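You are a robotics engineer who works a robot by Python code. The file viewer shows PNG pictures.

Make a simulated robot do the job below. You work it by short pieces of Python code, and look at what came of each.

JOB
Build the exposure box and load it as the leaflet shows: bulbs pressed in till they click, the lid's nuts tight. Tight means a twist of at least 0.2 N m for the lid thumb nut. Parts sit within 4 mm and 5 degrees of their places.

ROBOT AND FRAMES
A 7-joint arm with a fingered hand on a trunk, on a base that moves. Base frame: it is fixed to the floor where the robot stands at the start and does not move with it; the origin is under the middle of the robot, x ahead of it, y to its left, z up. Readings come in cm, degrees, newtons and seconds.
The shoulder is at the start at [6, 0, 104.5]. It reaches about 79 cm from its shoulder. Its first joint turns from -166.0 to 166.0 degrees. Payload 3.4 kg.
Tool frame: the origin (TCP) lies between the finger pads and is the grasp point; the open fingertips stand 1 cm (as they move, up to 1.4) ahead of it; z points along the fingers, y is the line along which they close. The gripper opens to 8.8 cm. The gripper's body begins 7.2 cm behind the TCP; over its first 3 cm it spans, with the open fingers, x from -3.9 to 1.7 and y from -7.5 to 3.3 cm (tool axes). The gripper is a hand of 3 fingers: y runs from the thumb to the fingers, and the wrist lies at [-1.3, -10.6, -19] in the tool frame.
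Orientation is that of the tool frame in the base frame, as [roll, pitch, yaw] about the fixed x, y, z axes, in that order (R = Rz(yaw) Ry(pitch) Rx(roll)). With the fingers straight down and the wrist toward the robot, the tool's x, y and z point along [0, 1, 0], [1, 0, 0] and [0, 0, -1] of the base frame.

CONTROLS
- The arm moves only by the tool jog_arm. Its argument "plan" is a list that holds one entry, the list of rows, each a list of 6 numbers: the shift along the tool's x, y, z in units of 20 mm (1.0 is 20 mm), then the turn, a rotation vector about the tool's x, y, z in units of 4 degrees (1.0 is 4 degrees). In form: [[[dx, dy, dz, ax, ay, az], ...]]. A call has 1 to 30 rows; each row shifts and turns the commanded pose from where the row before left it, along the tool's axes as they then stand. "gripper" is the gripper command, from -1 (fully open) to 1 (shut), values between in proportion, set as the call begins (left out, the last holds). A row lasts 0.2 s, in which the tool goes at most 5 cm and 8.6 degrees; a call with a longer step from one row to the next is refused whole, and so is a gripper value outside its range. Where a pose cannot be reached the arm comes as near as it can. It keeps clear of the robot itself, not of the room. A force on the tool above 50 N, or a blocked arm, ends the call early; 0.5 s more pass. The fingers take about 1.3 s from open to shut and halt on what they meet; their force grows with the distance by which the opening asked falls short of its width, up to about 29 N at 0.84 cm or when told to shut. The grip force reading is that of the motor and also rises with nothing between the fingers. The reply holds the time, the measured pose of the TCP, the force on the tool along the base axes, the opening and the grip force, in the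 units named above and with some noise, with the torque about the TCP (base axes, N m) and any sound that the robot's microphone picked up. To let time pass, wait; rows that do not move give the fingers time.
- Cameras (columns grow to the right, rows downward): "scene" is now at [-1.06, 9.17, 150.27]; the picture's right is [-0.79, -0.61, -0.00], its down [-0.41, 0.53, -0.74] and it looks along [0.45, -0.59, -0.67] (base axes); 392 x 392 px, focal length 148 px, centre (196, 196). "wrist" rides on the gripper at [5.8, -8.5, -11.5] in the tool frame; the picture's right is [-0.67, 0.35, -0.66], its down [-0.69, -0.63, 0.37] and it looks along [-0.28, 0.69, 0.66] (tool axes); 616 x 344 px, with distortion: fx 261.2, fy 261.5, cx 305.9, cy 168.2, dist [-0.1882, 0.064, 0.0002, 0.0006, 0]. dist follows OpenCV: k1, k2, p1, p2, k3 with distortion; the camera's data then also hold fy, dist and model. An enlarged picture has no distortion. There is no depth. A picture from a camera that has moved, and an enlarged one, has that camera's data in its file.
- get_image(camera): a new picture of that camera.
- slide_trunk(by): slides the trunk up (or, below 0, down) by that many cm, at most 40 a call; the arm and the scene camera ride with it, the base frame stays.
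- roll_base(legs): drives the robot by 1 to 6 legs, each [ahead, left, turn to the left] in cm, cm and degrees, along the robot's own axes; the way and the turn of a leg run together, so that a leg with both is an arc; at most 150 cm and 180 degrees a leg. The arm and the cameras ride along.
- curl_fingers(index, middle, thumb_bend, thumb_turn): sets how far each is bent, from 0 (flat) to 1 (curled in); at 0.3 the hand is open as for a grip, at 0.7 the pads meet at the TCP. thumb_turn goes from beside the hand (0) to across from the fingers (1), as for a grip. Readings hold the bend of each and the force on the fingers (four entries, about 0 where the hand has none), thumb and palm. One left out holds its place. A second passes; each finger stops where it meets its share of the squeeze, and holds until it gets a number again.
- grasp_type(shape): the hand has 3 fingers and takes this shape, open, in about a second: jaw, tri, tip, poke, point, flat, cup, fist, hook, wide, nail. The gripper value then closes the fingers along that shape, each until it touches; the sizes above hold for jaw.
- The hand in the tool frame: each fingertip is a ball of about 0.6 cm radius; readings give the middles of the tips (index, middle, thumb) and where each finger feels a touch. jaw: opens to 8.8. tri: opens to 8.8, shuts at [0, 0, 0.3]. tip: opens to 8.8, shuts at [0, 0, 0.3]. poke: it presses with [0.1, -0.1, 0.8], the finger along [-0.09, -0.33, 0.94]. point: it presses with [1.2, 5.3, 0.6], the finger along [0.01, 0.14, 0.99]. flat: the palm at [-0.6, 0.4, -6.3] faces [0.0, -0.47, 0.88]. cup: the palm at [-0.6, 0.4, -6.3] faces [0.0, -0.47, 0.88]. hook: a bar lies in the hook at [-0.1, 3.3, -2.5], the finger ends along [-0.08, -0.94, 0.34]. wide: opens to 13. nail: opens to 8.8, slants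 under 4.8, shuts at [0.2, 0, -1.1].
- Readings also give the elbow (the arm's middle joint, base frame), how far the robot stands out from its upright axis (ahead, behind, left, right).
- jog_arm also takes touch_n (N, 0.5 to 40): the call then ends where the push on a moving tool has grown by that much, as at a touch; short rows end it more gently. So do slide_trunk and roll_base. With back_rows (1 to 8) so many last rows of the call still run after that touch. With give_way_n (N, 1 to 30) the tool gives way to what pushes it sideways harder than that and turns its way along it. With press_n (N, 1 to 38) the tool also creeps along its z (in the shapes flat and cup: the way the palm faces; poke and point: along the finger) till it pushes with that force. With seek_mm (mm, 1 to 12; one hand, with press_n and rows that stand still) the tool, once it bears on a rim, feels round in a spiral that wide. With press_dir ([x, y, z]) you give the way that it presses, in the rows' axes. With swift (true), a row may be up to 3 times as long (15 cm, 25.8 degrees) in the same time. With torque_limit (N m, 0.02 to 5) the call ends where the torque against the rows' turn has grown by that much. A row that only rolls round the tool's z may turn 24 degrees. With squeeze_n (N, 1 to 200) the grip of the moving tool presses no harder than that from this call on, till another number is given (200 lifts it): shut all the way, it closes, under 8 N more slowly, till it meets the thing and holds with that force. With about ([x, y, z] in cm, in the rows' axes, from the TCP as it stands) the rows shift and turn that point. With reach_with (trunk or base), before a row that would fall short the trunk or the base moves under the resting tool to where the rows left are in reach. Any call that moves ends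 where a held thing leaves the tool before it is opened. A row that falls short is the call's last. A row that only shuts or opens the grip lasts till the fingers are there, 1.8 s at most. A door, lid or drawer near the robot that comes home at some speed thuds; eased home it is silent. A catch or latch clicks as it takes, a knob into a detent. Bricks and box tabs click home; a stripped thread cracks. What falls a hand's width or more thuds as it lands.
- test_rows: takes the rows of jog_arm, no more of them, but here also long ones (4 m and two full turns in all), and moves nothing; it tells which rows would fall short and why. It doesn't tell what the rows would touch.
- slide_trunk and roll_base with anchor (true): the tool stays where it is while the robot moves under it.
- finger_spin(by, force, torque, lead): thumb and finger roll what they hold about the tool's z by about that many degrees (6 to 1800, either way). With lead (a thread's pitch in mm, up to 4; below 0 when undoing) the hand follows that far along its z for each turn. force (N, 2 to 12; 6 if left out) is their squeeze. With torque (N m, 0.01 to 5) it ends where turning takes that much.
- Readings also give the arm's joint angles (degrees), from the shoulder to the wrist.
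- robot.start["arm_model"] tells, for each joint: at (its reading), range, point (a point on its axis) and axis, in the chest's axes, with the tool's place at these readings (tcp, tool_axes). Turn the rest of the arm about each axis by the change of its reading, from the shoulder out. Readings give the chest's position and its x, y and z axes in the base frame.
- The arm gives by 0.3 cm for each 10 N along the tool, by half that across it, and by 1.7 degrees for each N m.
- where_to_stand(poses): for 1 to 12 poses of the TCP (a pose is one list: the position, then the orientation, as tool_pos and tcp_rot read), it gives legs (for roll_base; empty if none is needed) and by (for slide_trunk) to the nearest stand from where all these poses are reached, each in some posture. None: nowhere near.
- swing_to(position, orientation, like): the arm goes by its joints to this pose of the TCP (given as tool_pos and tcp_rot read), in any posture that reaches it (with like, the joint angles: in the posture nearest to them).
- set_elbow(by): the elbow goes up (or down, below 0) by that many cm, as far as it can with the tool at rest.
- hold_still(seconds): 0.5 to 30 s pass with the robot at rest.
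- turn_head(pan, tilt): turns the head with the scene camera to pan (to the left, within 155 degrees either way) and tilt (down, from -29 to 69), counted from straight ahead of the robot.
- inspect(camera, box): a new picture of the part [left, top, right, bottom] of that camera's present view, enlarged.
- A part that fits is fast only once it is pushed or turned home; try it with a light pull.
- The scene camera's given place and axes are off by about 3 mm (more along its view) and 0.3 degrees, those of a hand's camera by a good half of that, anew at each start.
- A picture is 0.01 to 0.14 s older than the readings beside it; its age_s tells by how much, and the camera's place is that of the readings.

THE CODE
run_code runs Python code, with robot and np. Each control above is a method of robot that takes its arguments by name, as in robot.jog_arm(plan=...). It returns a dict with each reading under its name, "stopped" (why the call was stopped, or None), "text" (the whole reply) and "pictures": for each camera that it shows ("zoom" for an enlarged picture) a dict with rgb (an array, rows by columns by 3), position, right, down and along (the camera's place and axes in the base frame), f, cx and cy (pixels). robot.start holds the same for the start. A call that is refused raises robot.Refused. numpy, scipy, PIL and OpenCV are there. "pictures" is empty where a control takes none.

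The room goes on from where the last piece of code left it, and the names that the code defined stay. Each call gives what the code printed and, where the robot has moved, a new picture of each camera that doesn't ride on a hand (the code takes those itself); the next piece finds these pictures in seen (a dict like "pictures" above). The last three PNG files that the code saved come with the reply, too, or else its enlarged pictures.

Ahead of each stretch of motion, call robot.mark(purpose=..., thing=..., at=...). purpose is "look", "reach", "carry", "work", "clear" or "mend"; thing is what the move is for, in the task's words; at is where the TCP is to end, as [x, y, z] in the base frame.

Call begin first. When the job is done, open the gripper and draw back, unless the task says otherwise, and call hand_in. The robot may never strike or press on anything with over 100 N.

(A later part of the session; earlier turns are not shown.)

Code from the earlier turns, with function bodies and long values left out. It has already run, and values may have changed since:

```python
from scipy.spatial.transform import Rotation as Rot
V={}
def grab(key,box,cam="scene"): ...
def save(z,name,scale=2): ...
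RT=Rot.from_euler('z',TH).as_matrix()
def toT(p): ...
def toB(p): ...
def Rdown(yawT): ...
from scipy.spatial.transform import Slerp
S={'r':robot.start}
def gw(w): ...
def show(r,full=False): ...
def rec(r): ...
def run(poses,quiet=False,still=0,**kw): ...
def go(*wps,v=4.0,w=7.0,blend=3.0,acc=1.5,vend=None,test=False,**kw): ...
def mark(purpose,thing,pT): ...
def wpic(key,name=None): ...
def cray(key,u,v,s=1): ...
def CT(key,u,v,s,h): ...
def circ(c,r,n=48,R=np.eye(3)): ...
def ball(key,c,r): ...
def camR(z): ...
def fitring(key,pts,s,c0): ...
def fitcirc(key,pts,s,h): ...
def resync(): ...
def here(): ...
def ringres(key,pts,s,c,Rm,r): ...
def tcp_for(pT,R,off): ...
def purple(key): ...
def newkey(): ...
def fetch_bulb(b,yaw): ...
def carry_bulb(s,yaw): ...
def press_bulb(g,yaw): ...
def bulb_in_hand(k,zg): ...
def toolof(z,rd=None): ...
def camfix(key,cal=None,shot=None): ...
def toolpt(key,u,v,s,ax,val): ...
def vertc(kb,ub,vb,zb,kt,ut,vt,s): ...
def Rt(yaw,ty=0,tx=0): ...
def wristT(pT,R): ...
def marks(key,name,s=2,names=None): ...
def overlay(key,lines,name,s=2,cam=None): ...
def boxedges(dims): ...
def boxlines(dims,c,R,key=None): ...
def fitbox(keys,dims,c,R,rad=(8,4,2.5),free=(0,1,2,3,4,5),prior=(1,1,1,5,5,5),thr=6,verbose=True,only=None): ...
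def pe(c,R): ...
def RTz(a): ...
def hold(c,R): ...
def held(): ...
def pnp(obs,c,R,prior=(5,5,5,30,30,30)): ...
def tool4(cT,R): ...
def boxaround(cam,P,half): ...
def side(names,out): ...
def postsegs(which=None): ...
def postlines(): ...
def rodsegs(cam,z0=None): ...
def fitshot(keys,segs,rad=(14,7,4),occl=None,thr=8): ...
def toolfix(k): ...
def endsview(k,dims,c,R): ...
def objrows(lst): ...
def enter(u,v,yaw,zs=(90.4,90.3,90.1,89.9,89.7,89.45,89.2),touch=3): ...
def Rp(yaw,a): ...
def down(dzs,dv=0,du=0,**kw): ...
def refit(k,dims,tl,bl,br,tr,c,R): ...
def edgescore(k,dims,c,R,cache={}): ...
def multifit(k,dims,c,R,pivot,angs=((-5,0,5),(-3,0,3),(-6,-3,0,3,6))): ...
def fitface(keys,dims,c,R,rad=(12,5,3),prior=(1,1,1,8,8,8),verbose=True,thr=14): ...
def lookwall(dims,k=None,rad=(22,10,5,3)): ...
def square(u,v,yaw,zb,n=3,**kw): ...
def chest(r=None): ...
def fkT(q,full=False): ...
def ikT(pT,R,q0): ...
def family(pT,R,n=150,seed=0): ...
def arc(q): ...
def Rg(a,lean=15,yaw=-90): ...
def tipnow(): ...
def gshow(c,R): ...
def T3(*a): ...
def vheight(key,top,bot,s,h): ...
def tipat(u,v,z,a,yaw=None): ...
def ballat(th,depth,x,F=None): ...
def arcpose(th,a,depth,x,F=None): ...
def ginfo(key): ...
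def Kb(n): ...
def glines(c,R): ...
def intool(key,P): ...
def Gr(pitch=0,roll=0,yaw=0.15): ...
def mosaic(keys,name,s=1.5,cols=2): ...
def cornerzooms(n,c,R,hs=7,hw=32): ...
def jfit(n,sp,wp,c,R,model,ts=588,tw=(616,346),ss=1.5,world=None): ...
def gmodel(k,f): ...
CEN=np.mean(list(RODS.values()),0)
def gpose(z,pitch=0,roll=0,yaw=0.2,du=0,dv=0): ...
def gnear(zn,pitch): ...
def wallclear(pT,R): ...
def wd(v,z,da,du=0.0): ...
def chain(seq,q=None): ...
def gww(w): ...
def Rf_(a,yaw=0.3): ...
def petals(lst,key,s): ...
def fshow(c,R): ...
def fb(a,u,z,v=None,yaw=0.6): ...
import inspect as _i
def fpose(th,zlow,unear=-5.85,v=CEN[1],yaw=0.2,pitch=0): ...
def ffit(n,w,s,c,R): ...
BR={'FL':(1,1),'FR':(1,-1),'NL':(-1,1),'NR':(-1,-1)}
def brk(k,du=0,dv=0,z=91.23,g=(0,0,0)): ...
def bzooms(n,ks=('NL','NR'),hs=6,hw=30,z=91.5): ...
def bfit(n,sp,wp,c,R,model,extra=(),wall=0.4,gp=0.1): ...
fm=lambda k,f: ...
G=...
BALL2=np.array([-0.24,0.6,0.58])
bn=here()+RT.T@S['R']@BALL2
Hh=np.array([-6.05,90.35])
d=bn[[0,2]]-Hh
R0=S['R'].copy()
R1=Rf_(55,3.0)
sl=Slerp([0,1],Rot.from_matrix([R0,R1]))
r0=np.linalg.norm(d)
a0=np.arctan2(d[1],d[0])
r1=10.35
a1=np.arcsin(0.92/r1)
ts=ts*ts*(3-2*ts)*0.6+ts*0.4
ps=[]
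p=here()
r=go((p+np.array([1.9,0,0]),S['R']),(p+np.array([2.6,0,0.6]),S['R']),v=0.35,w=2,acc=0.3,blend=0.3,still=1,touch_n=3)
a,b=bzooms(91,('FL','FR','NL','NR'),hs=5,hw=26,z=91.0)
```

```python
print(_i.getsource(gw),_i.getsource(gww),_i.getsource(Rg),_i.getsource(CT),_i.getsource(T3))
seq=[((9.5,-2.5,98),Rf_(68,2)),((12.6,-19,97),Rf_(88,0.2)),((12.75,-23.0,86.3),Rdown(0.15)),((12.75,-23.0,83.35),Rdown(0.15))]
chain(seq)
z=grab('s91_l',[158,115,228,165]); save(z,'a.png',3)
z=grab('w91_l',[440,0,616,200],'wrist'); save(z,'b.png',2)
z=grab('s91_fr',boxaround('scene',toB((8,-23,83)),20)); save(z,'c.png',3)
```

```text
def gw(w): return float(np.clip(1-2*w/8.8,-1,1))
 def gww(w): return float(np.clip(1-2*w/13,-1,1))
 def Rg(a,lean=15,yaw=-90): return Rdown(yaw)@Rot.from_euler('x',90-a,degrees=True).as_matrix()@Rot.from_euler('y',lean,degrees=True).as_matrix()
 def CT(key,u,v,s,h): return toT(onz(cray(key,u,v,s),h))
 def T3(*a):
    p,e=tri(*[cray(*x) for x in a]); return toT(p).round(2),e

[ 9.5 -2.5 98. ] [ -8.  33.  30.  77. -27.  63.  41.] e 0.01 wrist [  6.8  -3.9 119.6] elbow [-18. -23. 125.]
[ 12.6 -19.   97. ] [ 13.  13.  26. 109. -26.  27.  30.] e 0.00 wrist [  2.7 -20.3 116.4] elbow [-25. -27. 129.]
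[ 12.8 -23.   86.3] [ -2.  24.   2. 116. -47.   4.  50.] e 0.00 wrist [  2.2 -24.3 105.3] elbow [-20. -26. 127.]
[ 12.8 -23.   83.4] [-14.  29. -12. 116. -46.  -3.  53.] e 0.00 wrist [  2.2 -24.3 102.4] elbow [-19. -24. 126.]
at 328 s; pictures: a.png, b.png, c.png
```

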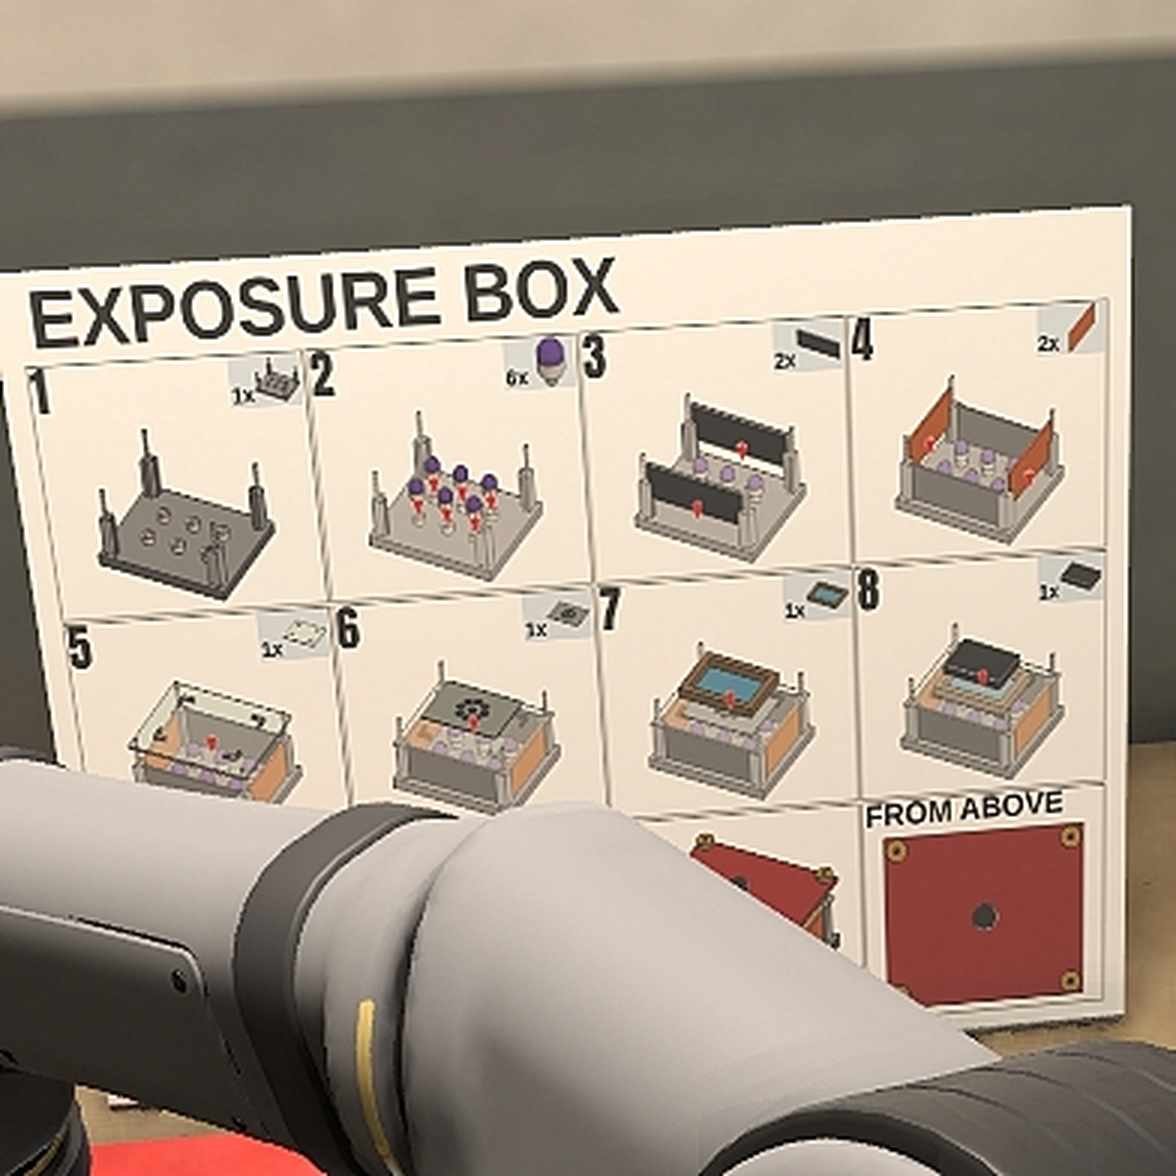

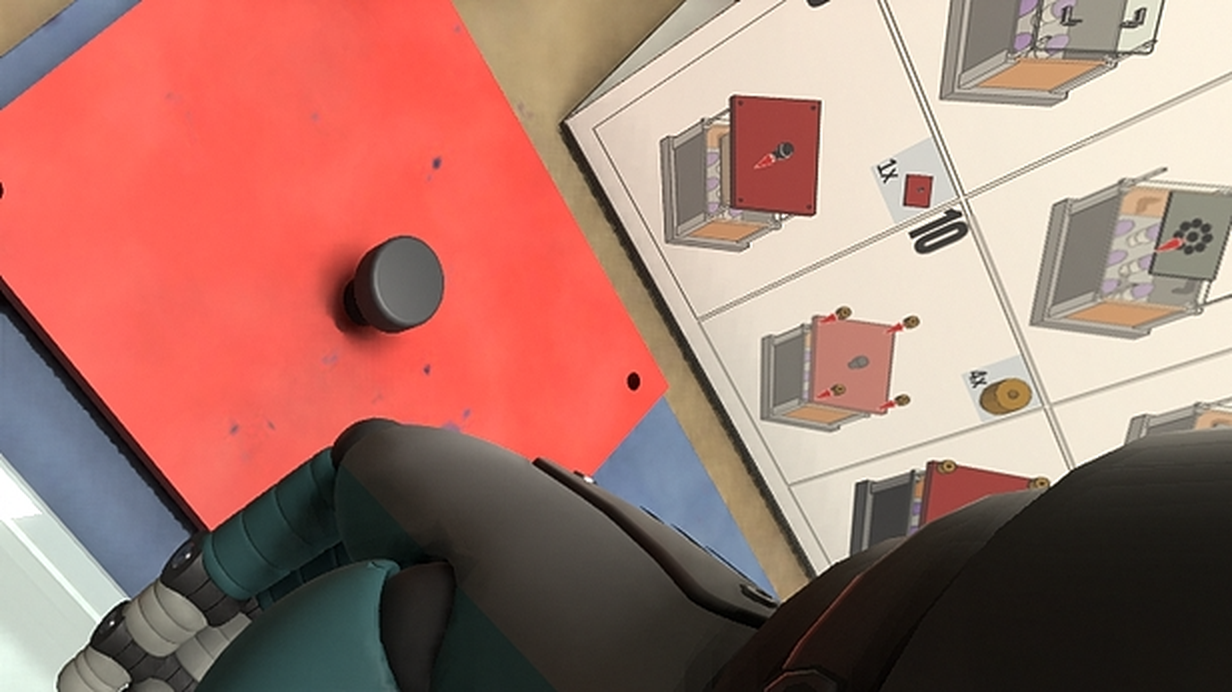

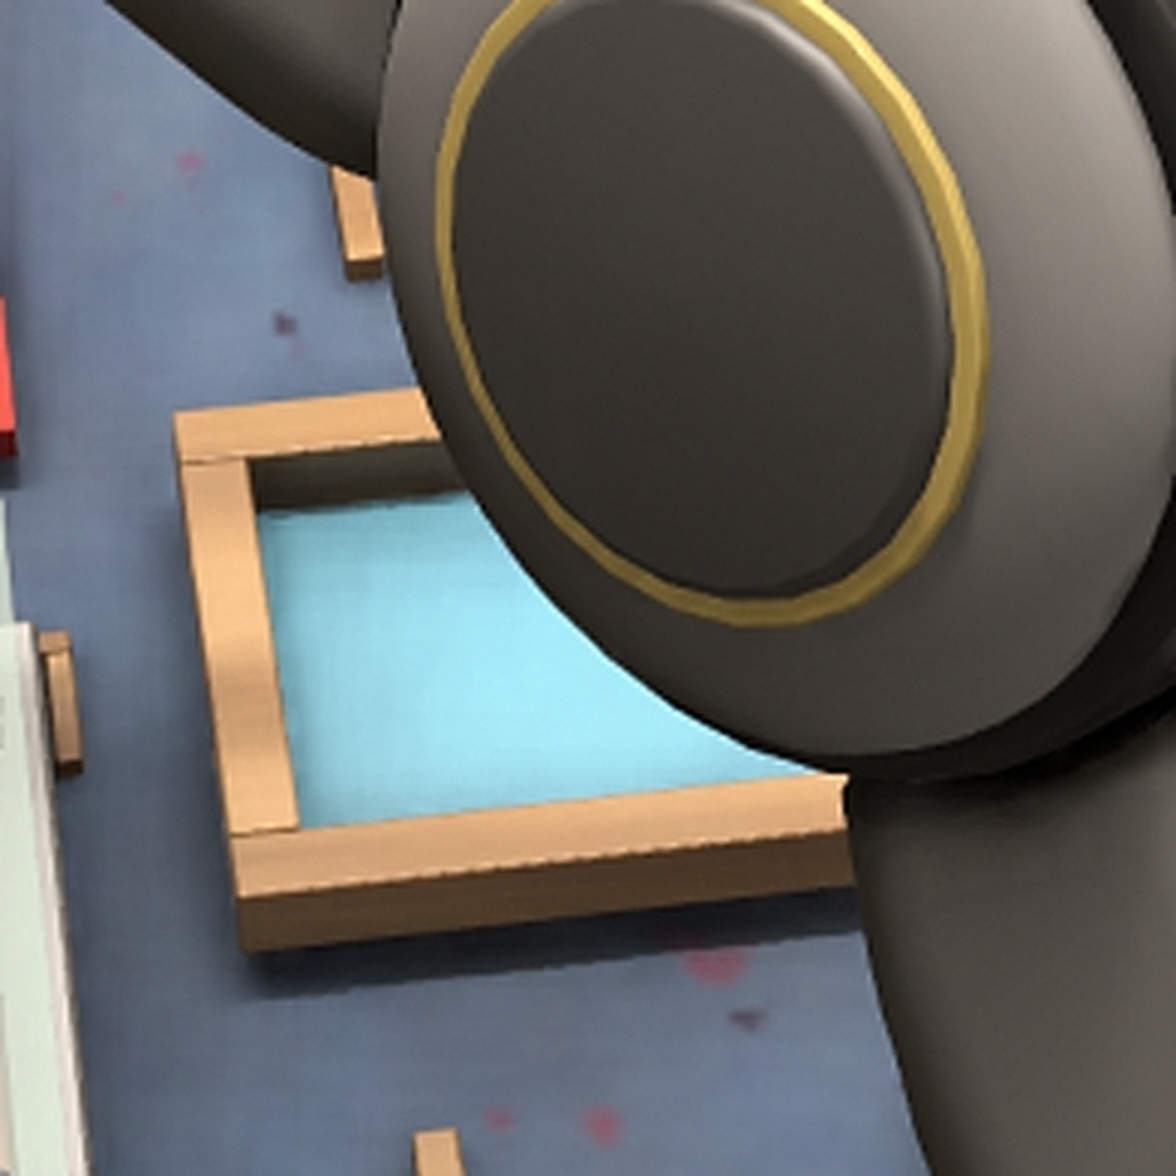

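```python
for uv in [(174,412),(248,458),(236,897),(298,828)]: print(CT('s91_fr',*uv,3,83.55).round(2))
Rfr=Rf_(82,0.15)
seq=[((9.0,-1.5,98),Rf_(62,2)),((12.6,-18,97.2),Rf_(78,0.2)),((12.9,-22.9,86.0),Rfr)]
chain(seq)
mark('reach','frame',(12.75,-22.9,83.1))
r=go(*seq,v=3.5,w=6,blend=3.0,gripper=gww(3.6),squeeze_n=22,still=2); print(r['shape'],r['fingertips'],r['joint angles'])
wpic('w92','a.png'); z=grab('s92_f',boxaround('scene',toB((8,-23,83)),20)); save(z,'b.png',3)
```

```text
[ 13.35 -15.5   83.55]
[ 12.06 -16.78  83.55]
[  2.38 -15.49  83.55]
[  3.67 -16.74  83.55]
[ 9.  -1.5 98. ] [-10.  39.  31.  68. -25.  71.  39.] e 0.00 wrist [  8.6  -2.8 119.8] elbow [-16. -22. 123.]
[ 12.6 -18.   97.2] [ 14.  20.  29.  98. -22.  42.  25.] e 0.00 wrist [  6.2 -19.3 118. ] elbow [-22. -28. 128.]
[ 12.9 -22.9  86. ] [ 12.  28.  18. 109. -33.  18.  32.] e 0.00 wrist [  5.1 -24.2 106.3] elbow [-19. -29. 126.]
t330.9 T [ 12.74 -23.03  86.12] yaw 0.4 z [-0.143, -0.001, -0.99] F [-0.62  0.16  0.1 ] M [-0.01 -0.02  0.  ] w 3.33 gf 0.0 stop: None | mean force: [0.0, 0.14, 0.05] / joints allow a turn about the tool's z of: [130.0, -130.0]
wide [[0.41, 2.3, 0.42], [-0.88, 2.42, 0.42], [-0.04, -2.52, 0.29]] [10.7, 28.4, 16.7, 108.3, -30.7, 17.7, 29.4]
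at 331 s; pictures: scene, a.png, b.png
```

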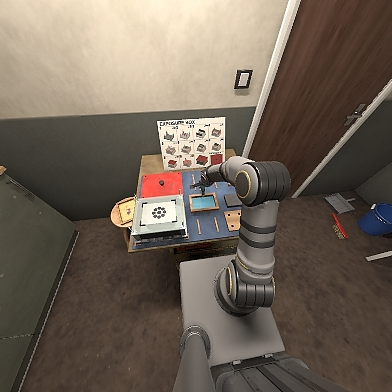

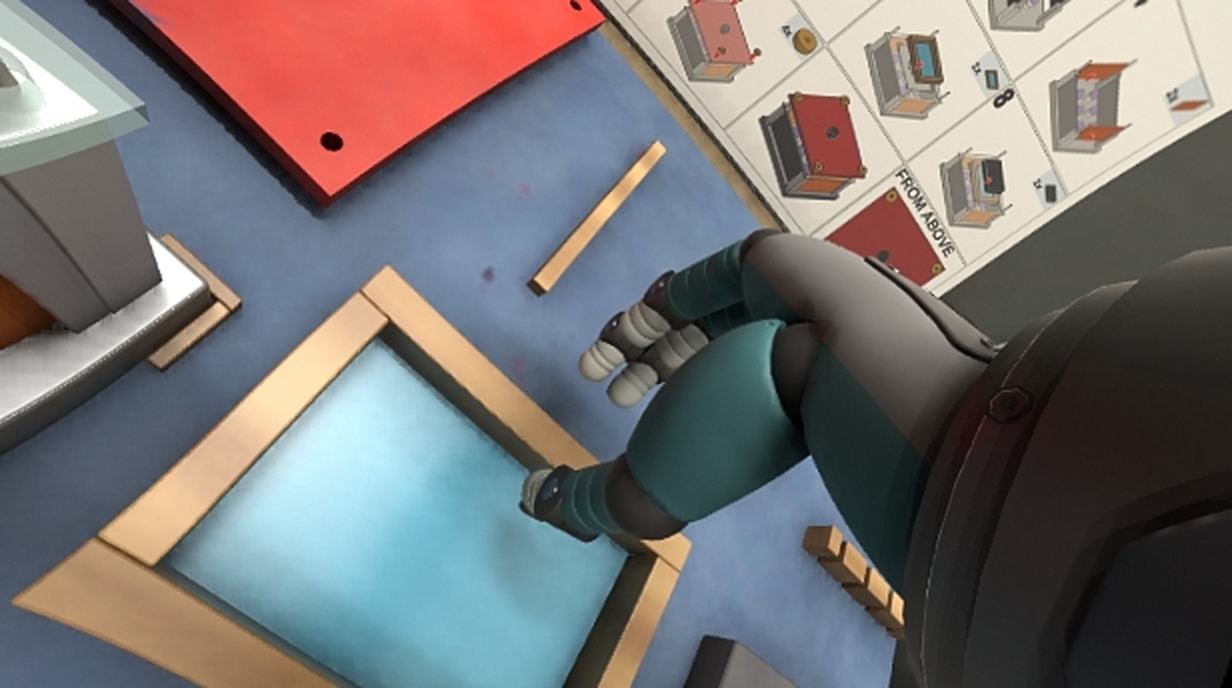

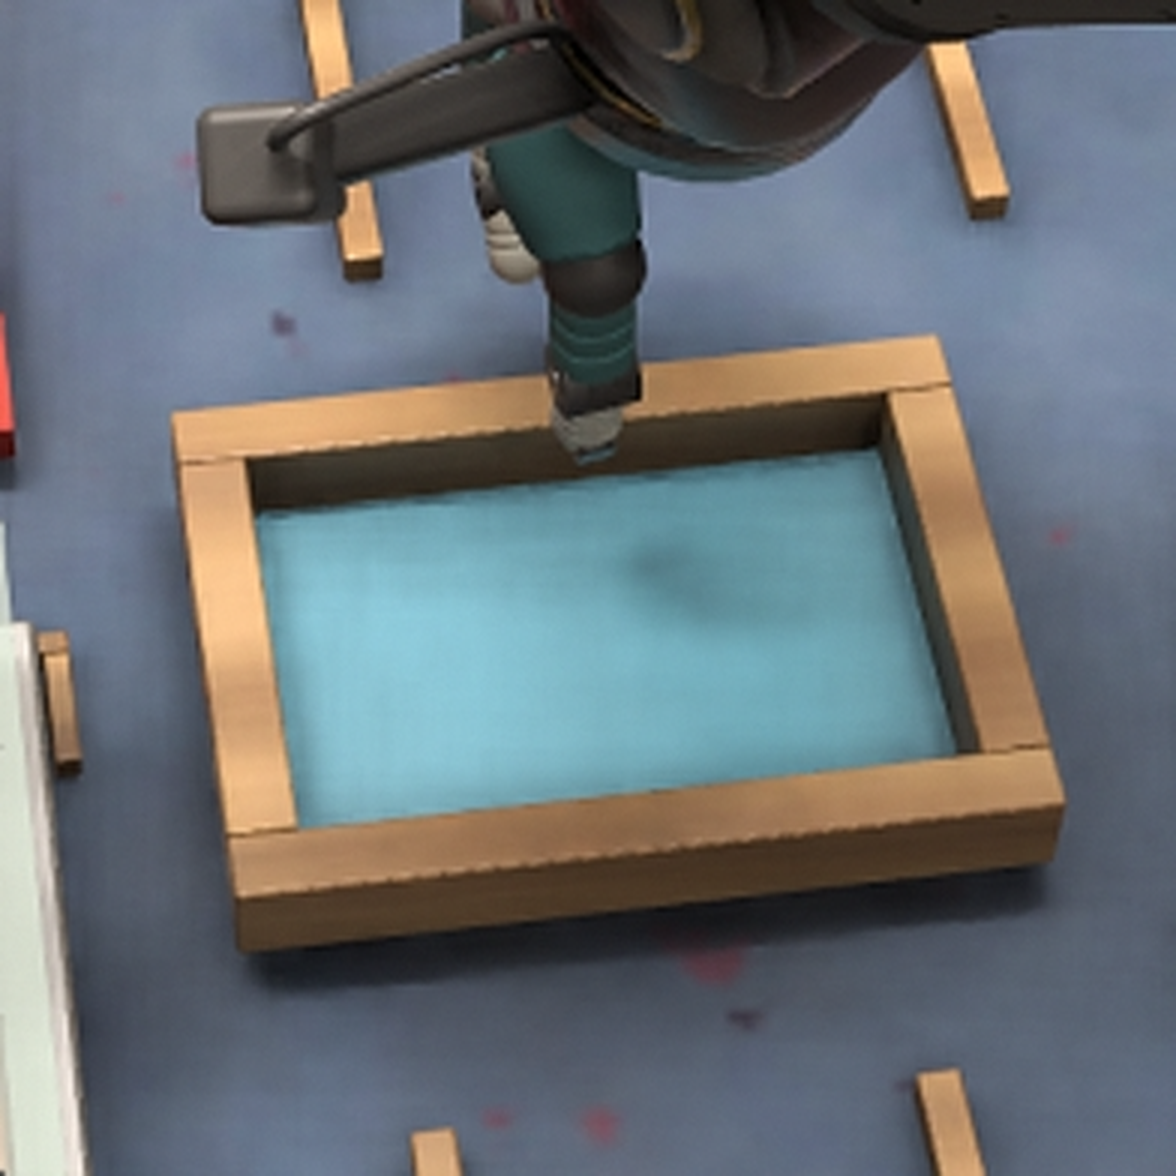

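```python
def FM(k,f):
    a,b=BR[k]
    return {'o':(5.5*a,7.5*b,0),'i':(4.2*a,6.2*b,0),'b':(5.5*a,7.5*b,-2.0)}[f]
def opose(cT,yaw=0.15): return toB(cT),Gr(0,0,yaw)
ow=[('w92',388,266,2,FM('FL','o')),('w92',388,317,2,FM('FL','i')),('w92',692,542,2,FM('FR','o')),('w92',659,557,2,FM('FR','i')),('w92',13,601,2,FM('NL','o')),('w92',152,566,2,FM('NL','i'))]
os_=[('s92_f',173,412,3,FM('FL','o')),('s92_f',938,335,3,FM('FR','o')),('s92_f',236,897,3,FM('NL','o')),('s92_f',1066,801,3,FM('NR','o')),('s92_f',241,951,3,FM('NL','b')),('s92_f',1054,860,3,FM('NR','b'))]
for o in (ow,os_):
    c,R=pnp(o,*opose((7.9,-23,83.55)),prior=(3,3,3,0.3,0.3,10)); fshow(c,R)
    if o is ow: cW,RW=c,R
print(here(), toT(S['r']['tool_pos']), toT(toolof(V['w92'])[0]))
```

```text
pnp res 1.8
c [  7.85 -23.08  83.52] yaw,pitch,roll [ 0.3 -0.2 -0.1] {'FL': [13.31, -15.55, 83.5], 'FR': [13.39, -30.55, 83.55], 'NL': [2.31, -15.61, 83.49], 'NR': [2.39, -30.61, 83.53]}
pnp res 0.87
c [  8.14 -23.06  83.24] yaw,pitch,roll [ 0.2 -0.1  0.1] {'FL': [13.62, -15.54, 83.23], 'FR': [13.67, -30.54, 83.25], 'NL': [2.62, -15.58, 83.24], 'NR': [2.67, -30.58, 83.26]}
[ 12.9 -22.9  86. ] [ 12.74 -23.03  86.12] [ 12.8  -23.    86.07]
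at 331 s; pictures: none, as the robot has not moved
```

```python
r=go(((12.87,-22.87,83.05),Rfr),v=1.2,acc=0.6,touch_n=4); print(tipnow())
r=rec(robot.curl_fingers(index=0.72,middle=0.71,thumb_bend=0.72)); show(r); print(r['bend'],r['finger forces'],r['fingertips'],tipnow())
wpic('w93','a.png')
```

```text
t332.7 T [ 12.59 -23.03  83.24] yaw 0.2 z [-0.144, -0.001, -0.99] F [-0.02 -0.45  0.4 ] M [0.01 0.02 0.01] w 3.33 gf 0.1 stop: None | joints allow a turn about the tool's z of: [130.0, -130.0]
[array([ 14.8 , -22.61,  82.49]), array([ 14.92, -23.9 ,  82.48]), array([ 10.05, -23.08,  83.32])]
t334.1 T [ 12.59 -23.01  83.27] yaw 0.3 z [-0.143, -0.002, -0.99] F [0.39 0.84 1.6 ] M [-0.   -0.01 -0.03] w 0.58 gf 16.5 stop: None | mean force: [-0.08, -0.07, 0.61] / touch: [[0.65, 0.89, 0.53], [-1.03, 0.74, 0.66], [0.13, -0.47, 0.23]]
[0.63, 0.63, 0.7, 1.0] [9.0, 7.8, 0.0, 0.0, 16.7, 0.0] [[0.61, 1.28, 0.61], [-0.99, 1.06, 0.48], [0.05, -0.82, 0.35]] [array([ 13.77, -22.4 ,  82.48]), array([ 13.58, -24.  ,  82.65]), array([ 11.73, -22.97,  83.04])]
at 334 s; pictures: scene, a.png
```

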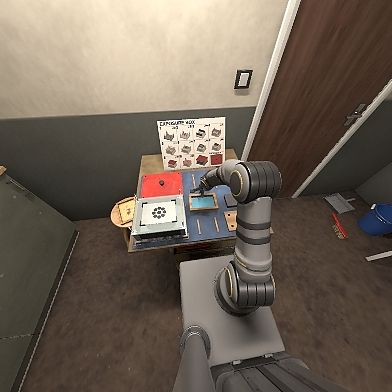

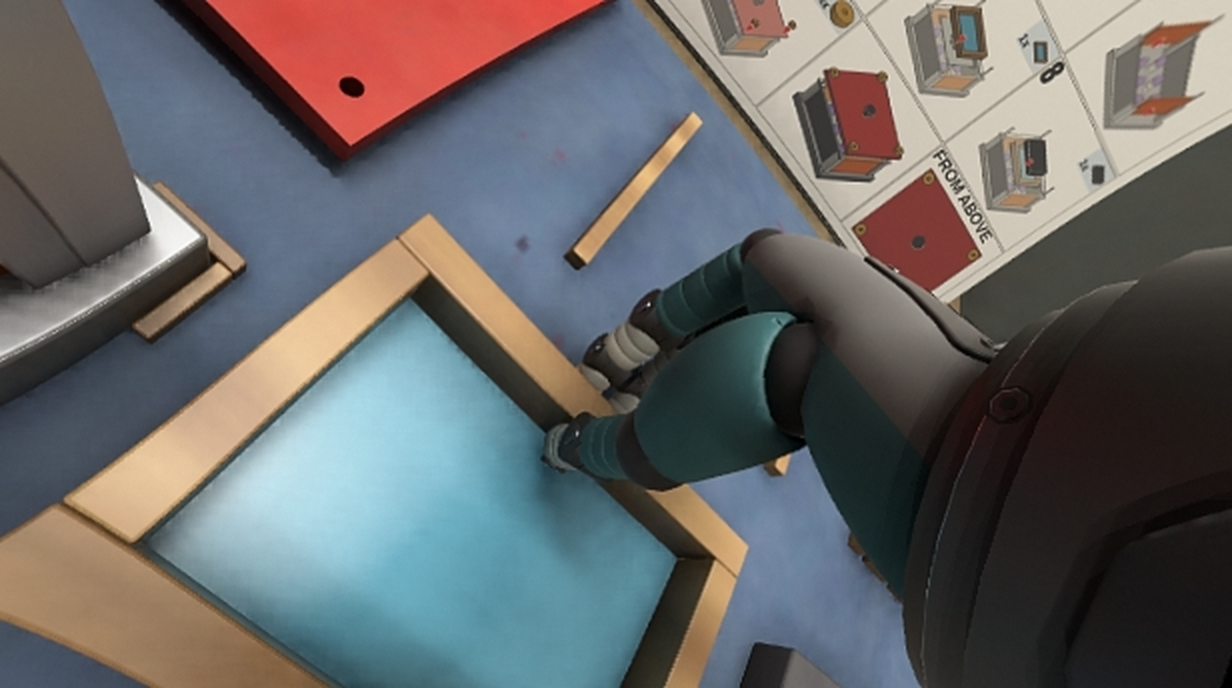

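```python
p=here(); hold(cW,RW)
mark('carry','frame',p+np.array([0,0,11.5]))
r=go((p+np.array([0,0,4]),S['R']),v=1.0,acc=0.4,still=2); print(r['bend'],r['finger forces'],r['fingertips'])
wpic('w94','a.png'); z=grab('s94_f',boxaround('scene',held()[0],20)); save(z,'b.png',3)
```

```text
t335.9 T [ 12.79 -22.98  87.17] yaw 0.3 z [-0.143, -0.002, -0.99] F [ 0.01  0.22 -0.9 ] M [-0.01 -0.02  0.01] w 0.59 gf 17.0 stop: None | mean force: [-0.44, 0.05, -1.08] / touch: [[0.6, 0.88, 0.43], [-0.94, 0.85, 0.56], [-0.05, -0.55, 0.37]] / joints allow a turn about the tool's z of: [130.0, -130.0]
[0.63, 0.63, 0.7, 1.0] [8.8, 8.1, 0.0, 0.0, 16.9, 0.0] [[0.61, 1.28, 0.61], [-0.99, 1.17, 0.55], [0.03, -0.7, 0.38]]
at 336 s; pictures: scene, a.png, b.png
```

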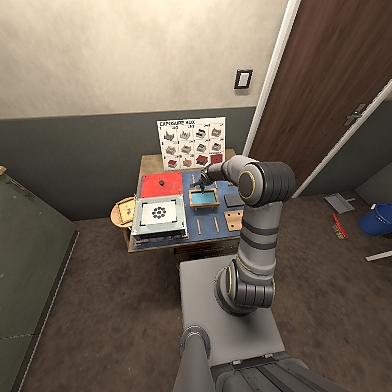

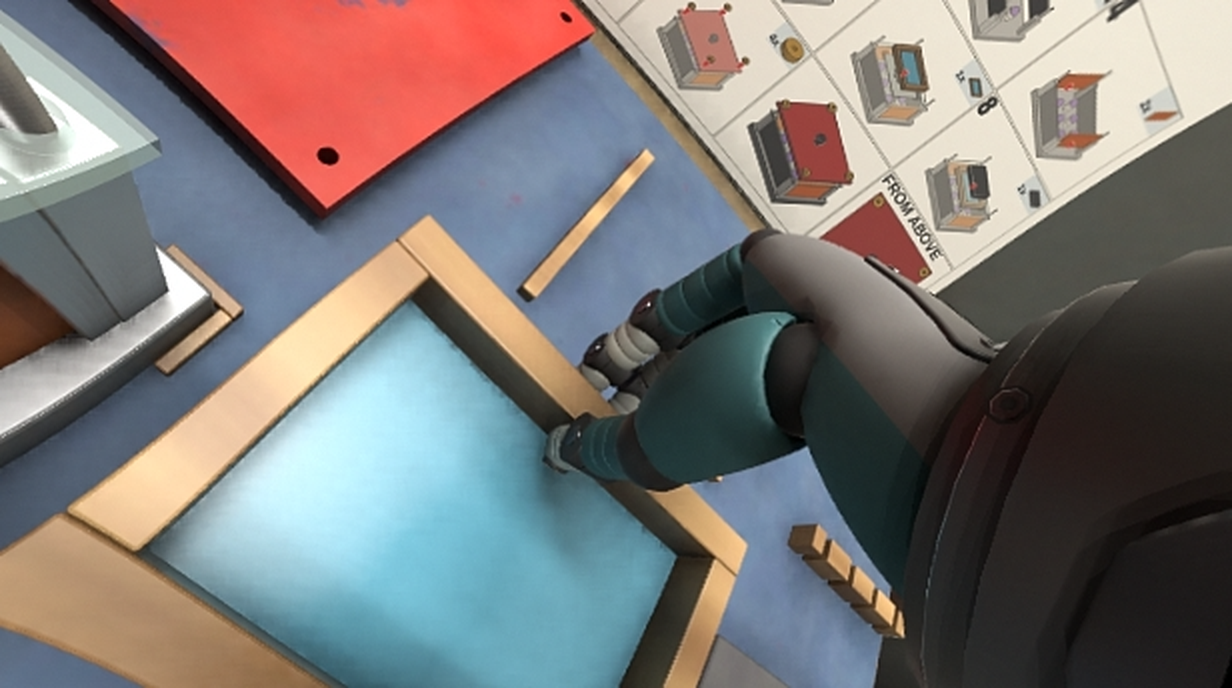

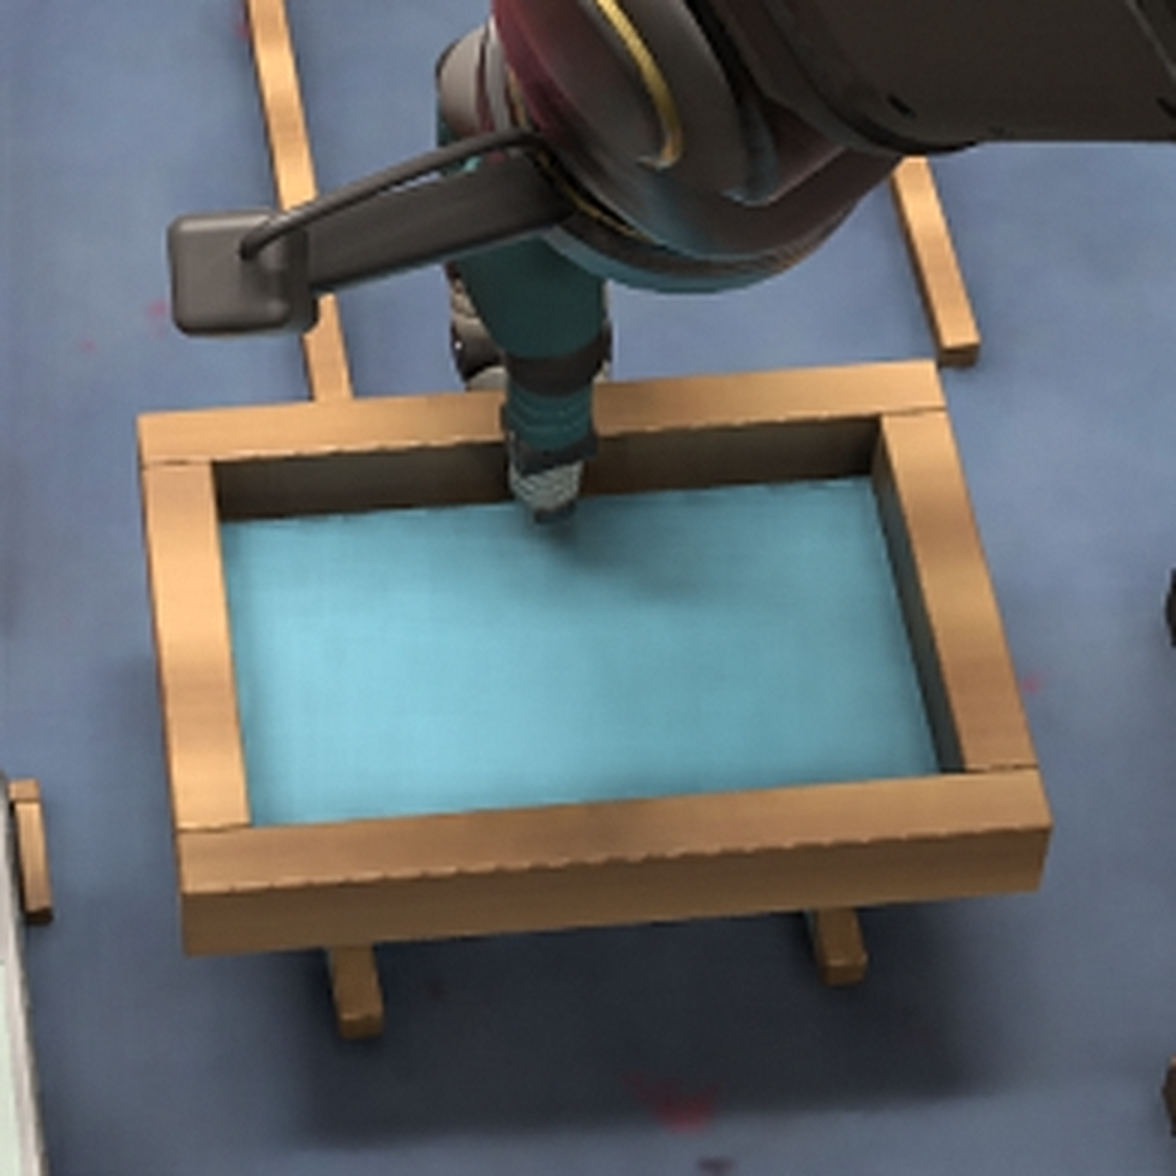

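```python
ow=[('w94',430,215,2,FM('FL','o')),('w94',428,275,2,FM('FL','i')),('w94',747,546,2,FM('FR','o')),('w94',716,560,2,FM('FR','i')),('w94',137,549,2,FM('NL','i')),('w94',68,511,2,(-4.2,7.5,0))]
os_=[('s94_f',137,415,3,FM('FL','o')),('s94_f',933,360,3,FM('FR','o')),('s94_f',181,892,3,FM('NL','o')),('s94_f',1052,826,3,FM('NR','o')),('s94_f',186,955,3,FM('NL','b')),('s94_f',1039,888,3,FM('NR','b'))]
for o in (ow,os_,ow+os_):
    c,R=pnp(o,*held(),prior=(3,3,3,10,10,10)); fshow(c,R)
p0,R0=S['p'].copy(),S['R'].copy(); toolfix('w94'); hold(c,R); print(here(),toT(p0)); S['p'],S['R']=p0,R0
GC=np.array([CEN[0]+G[0],CEN[1]+G[1]])
seq=[tool4((6.5,-22.5,97.5),Gr(0,0,0.16)),tool4((1.0,-14,98.6),Gr(0,0,0.16)),tool4((GC[0],-3,97.5),Gr(0,0,0.16)),tool4((*GC,93.9),Gr(0,0,0.16))]
chain(seq)
```

```text
pnp res 1.34
c [  8.04 -22.92  87.35] yaw,pitch,roll [-1.9  0.1 -1.1] {'FL': [13.78, -15.61, 87.48], 'FR': [13.29, -30.6, 87.44], 'NL': [2.79, -15.25, 87.27], 'NR': [2.3, -30.24, 87.23]}
pnp res 1.2
c [  8.26 -22.93  87.3 ] yaw,pitch,roll [-1.7  0.3  2.3] {'FL': [13.98, -15.6, 87.12], 'FR': [13.52, -30.59, 87.04], 'NL': [2.99, -15.27, 87.57], 'NR': [2.54, -30.26, 87.49]}
pnp res 2.51
c [  8.11 -22.93  87.51] yaw,pitch,roll [-1.8  0.1  2. ] {'FL': [13.84, -15.61, 87.34], 'FR': [13.36, -30.6, 87.3], 'NL': [2.85, -15.26, 87.72], 'NR': [2.37, -30.25, 87.69]}
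[ 12.8  -23.    87.13] [ 12.87 -22.87  87.05]
[ 11.2 -22.4  97.3] [ 25.  12.  33. 109. -16.  31.  15.] e 0.00 wrist [  2.8 -24.  117.3] elbow [-26. -29. 129.]
[  5.7 -13.9  98.4] [ 16.   3.  37. 117. -20.  33.  33.] e 0.00 wrist [ -2.7 -15.5 118.4] elbow [-30. -26. 130.]
[ 4.2 -2.9 97.3] [ -1.  14.  40. 108. -42.  43.  63.] e 0.00 wrist [ -4.3  -4.5 117.3] elbow [-25. -25. 129.]
[ 4.2 -0.5 93.7] [ -7.  21.  37. 107. -51.  42.  73.] e 0.00 wrist [ -4.3  -2.1 113.7] elbow [-22. -23. 128.]
at 336 s; pictures: none, as the robot has not moved
```

```python
mark('carry','frame',seq[-1][0])
r=go(*seq,v=2.8,w=4,acc=0.6,blend=3,still=2); print(r['bend'],r['finger forces'])
wpic('w95','c.png'); a,b=bzooms(95,('FL','FR','NL','NR'),hs=5,hw=34,z=92.2)
mosaic(a,'a.png',1.5); mosaic(b,'b.png',1)
```

```text
t340.1 T [ 3.96 -0.53 93.71] yaw 2.5 z [-0.113, -0.012, -0.994] F [ 0.48 -0.33 -0.9 ] M [-0.   -0.07  0.03] w 0.59 gf 17.0 stop: None | mean force: [0.09, -0.1, -0.94] / touch: [[0.55, 0.95, 0.49], [-1.13, 0.76, 0.58], [-0.03, -0.48, 0.35]] / joints allow a turn about the tool's z of: [100.0, -160.0]
[0.63, 0.63, 0.7, 1.0] [8.6, 8.0, 0.0, 0.0, 16.7, 0.1]
tile (588, 588, 3)
tile (346, 616, 3)
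at 340 s; pictures: scene, c.png, a.png, b.png
```

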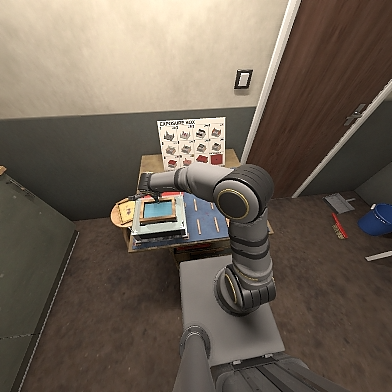

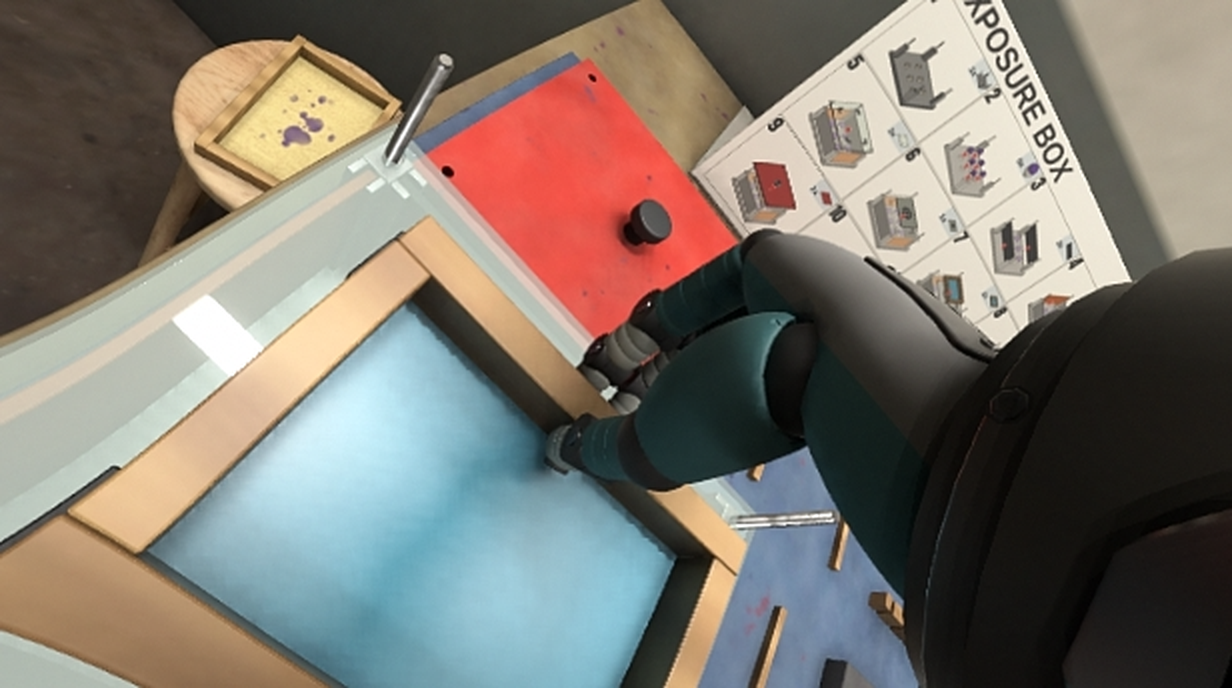

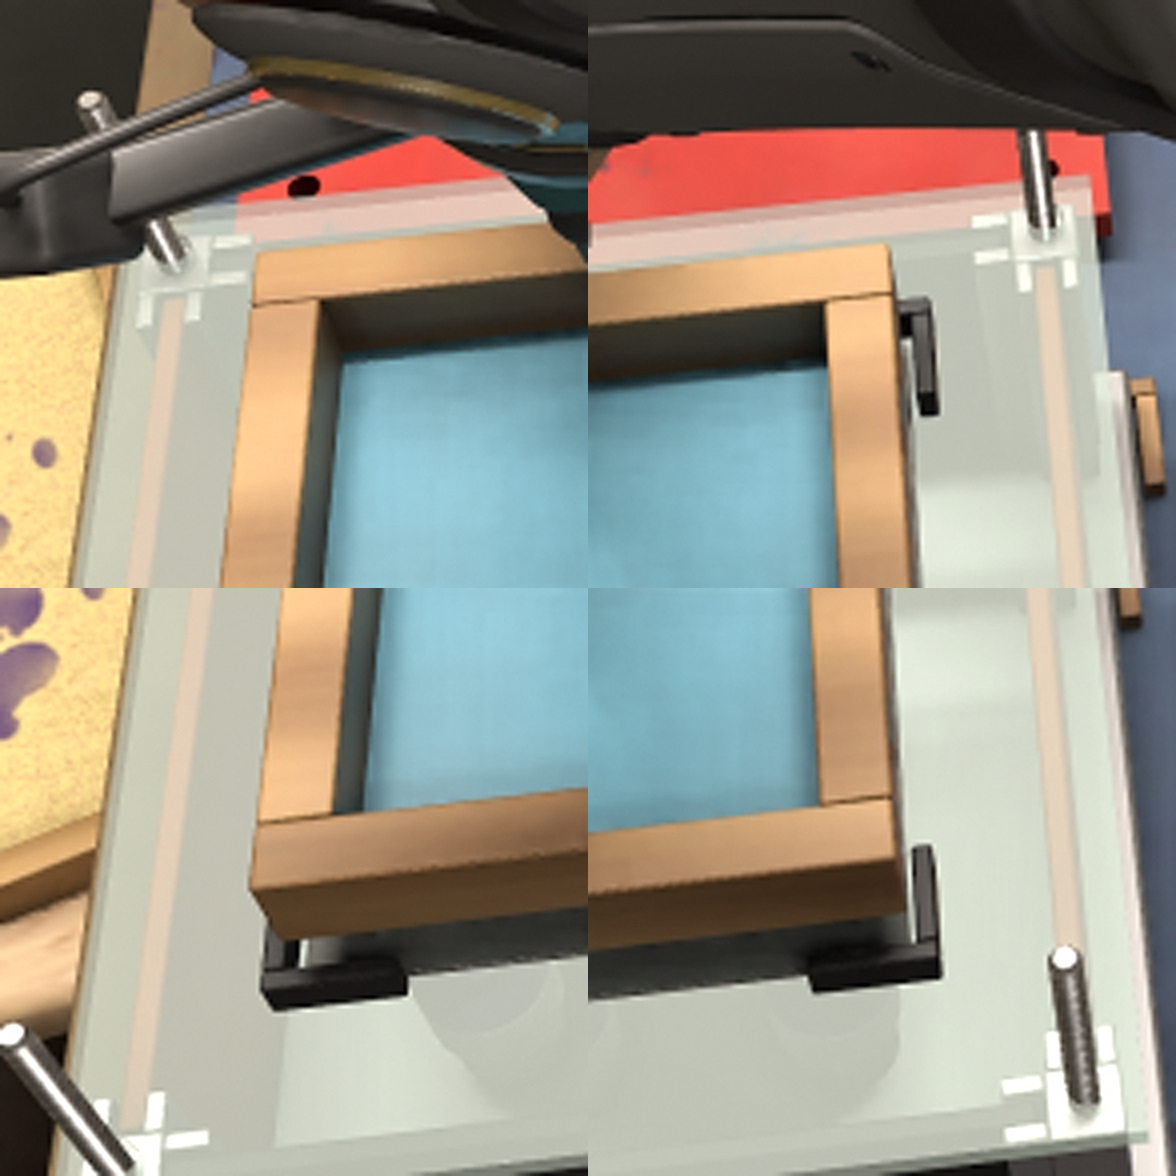

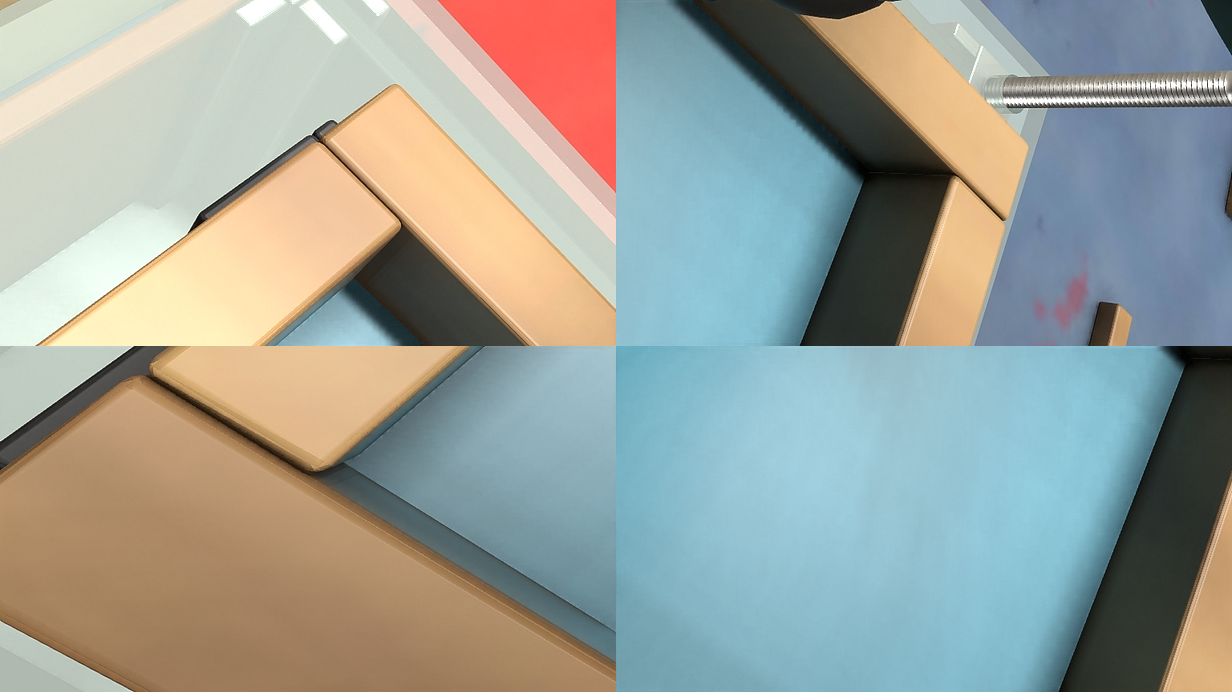

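```python
c,R,G2=bfit(95,{'FL':{'o':(256,254),'i':(320,299),'rod':(91,99)},'FR':{'o':(888,243),'i':(826,302),'bo':(930,297)},'NL':{'o':(249,889),'i':(331,814),'b':(276,938),'bo':(260,988),'rod':(12,1034)},'NR':{'o':(894,858),'i':(821,805),'b':(905,912),'bo':(940,955),'rod':(1064,957)}},
 {'FL':{'o':(396,82),'i':(403,224),'bo':(329,118)},'FR':{'o':(1029,146),'i':(956,175)},'NL':{'i':(320,472)}},*held(),FM,
 extra=[('w95','FL','rod',446,61,2),('w95','FR','rod',833,518,2)])
for k in BR: print(k,'bottom',toT(c+R@np.array(FM(k,'b'))).round(2),'inner',toT(brk(k,g=G2)).round(2))
```

```text
res {('s', 'FL', 'o'): 1.6, ('s', 'FL', 'i'): 0.9, ('s', 'FL', 'rod'): 0.5, ('s', 'FR', 'o'): 0.8, ('s', 'FR', 'i'): 1.5, ('s', 'FR', 'bo'): 1.0, ('s', 'NL', 'o'): 1.2, ('s', 'NL', 'i'): 0.1, ('s', 'NL', 'b'): 5.3, ('s', 'NL', 'bo'): 1.3, ('s', 'NL', 'rod'): 0.5, ('s', 'NR', 'o'): 0.2, ('s', 'NR', 'i'): 2.7, ('s', 'NR', 'b'): 2.3, ('s', 'NR', 'bo'): 0.5, ('s', 'NR', 'rod'): 1.1, ('w', 'FL', 'o'): 0.1, ('w', 'FL', 'i'): 2.3, ('w', 'FL', 'bo'): 0.9, ('w', 'FR', 'o'): 0.1, ('w', 'FR', 'i'): 2.1, ('w', 'NL', 'i'): 0.9, ('w', 'FL', 'rod'): 0.3, ('w', 'FR', 'rod'): 2.9}
shots [ 0.    0.04 -0.08  0.04 -0.01 -0.08 -0.02 -0.03 -0.07  0.06  0.   -0.05] glass [ 0.04 -0.09  0.17  0.02]
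centre [-0.72 -0.64 94.12] yaw,pitch,roll [0.61 0.17 0.96]
FL bottom [ 4.66  6.92 92.05] inner [ 5.03  7.08 91.23]
FR bottom [ 4.82 -8.08 92.01] inner [ 5.12 -8.2  91.23]
NL bottom [-6.34  6.8  92.24] inner [-6.21  7.   91.23]
NR bottom [-6.18 -8.19 92.19] inner [-6.12 -8.28 91.23]
at 340 s; pictures: none, as the robot has not moved
```

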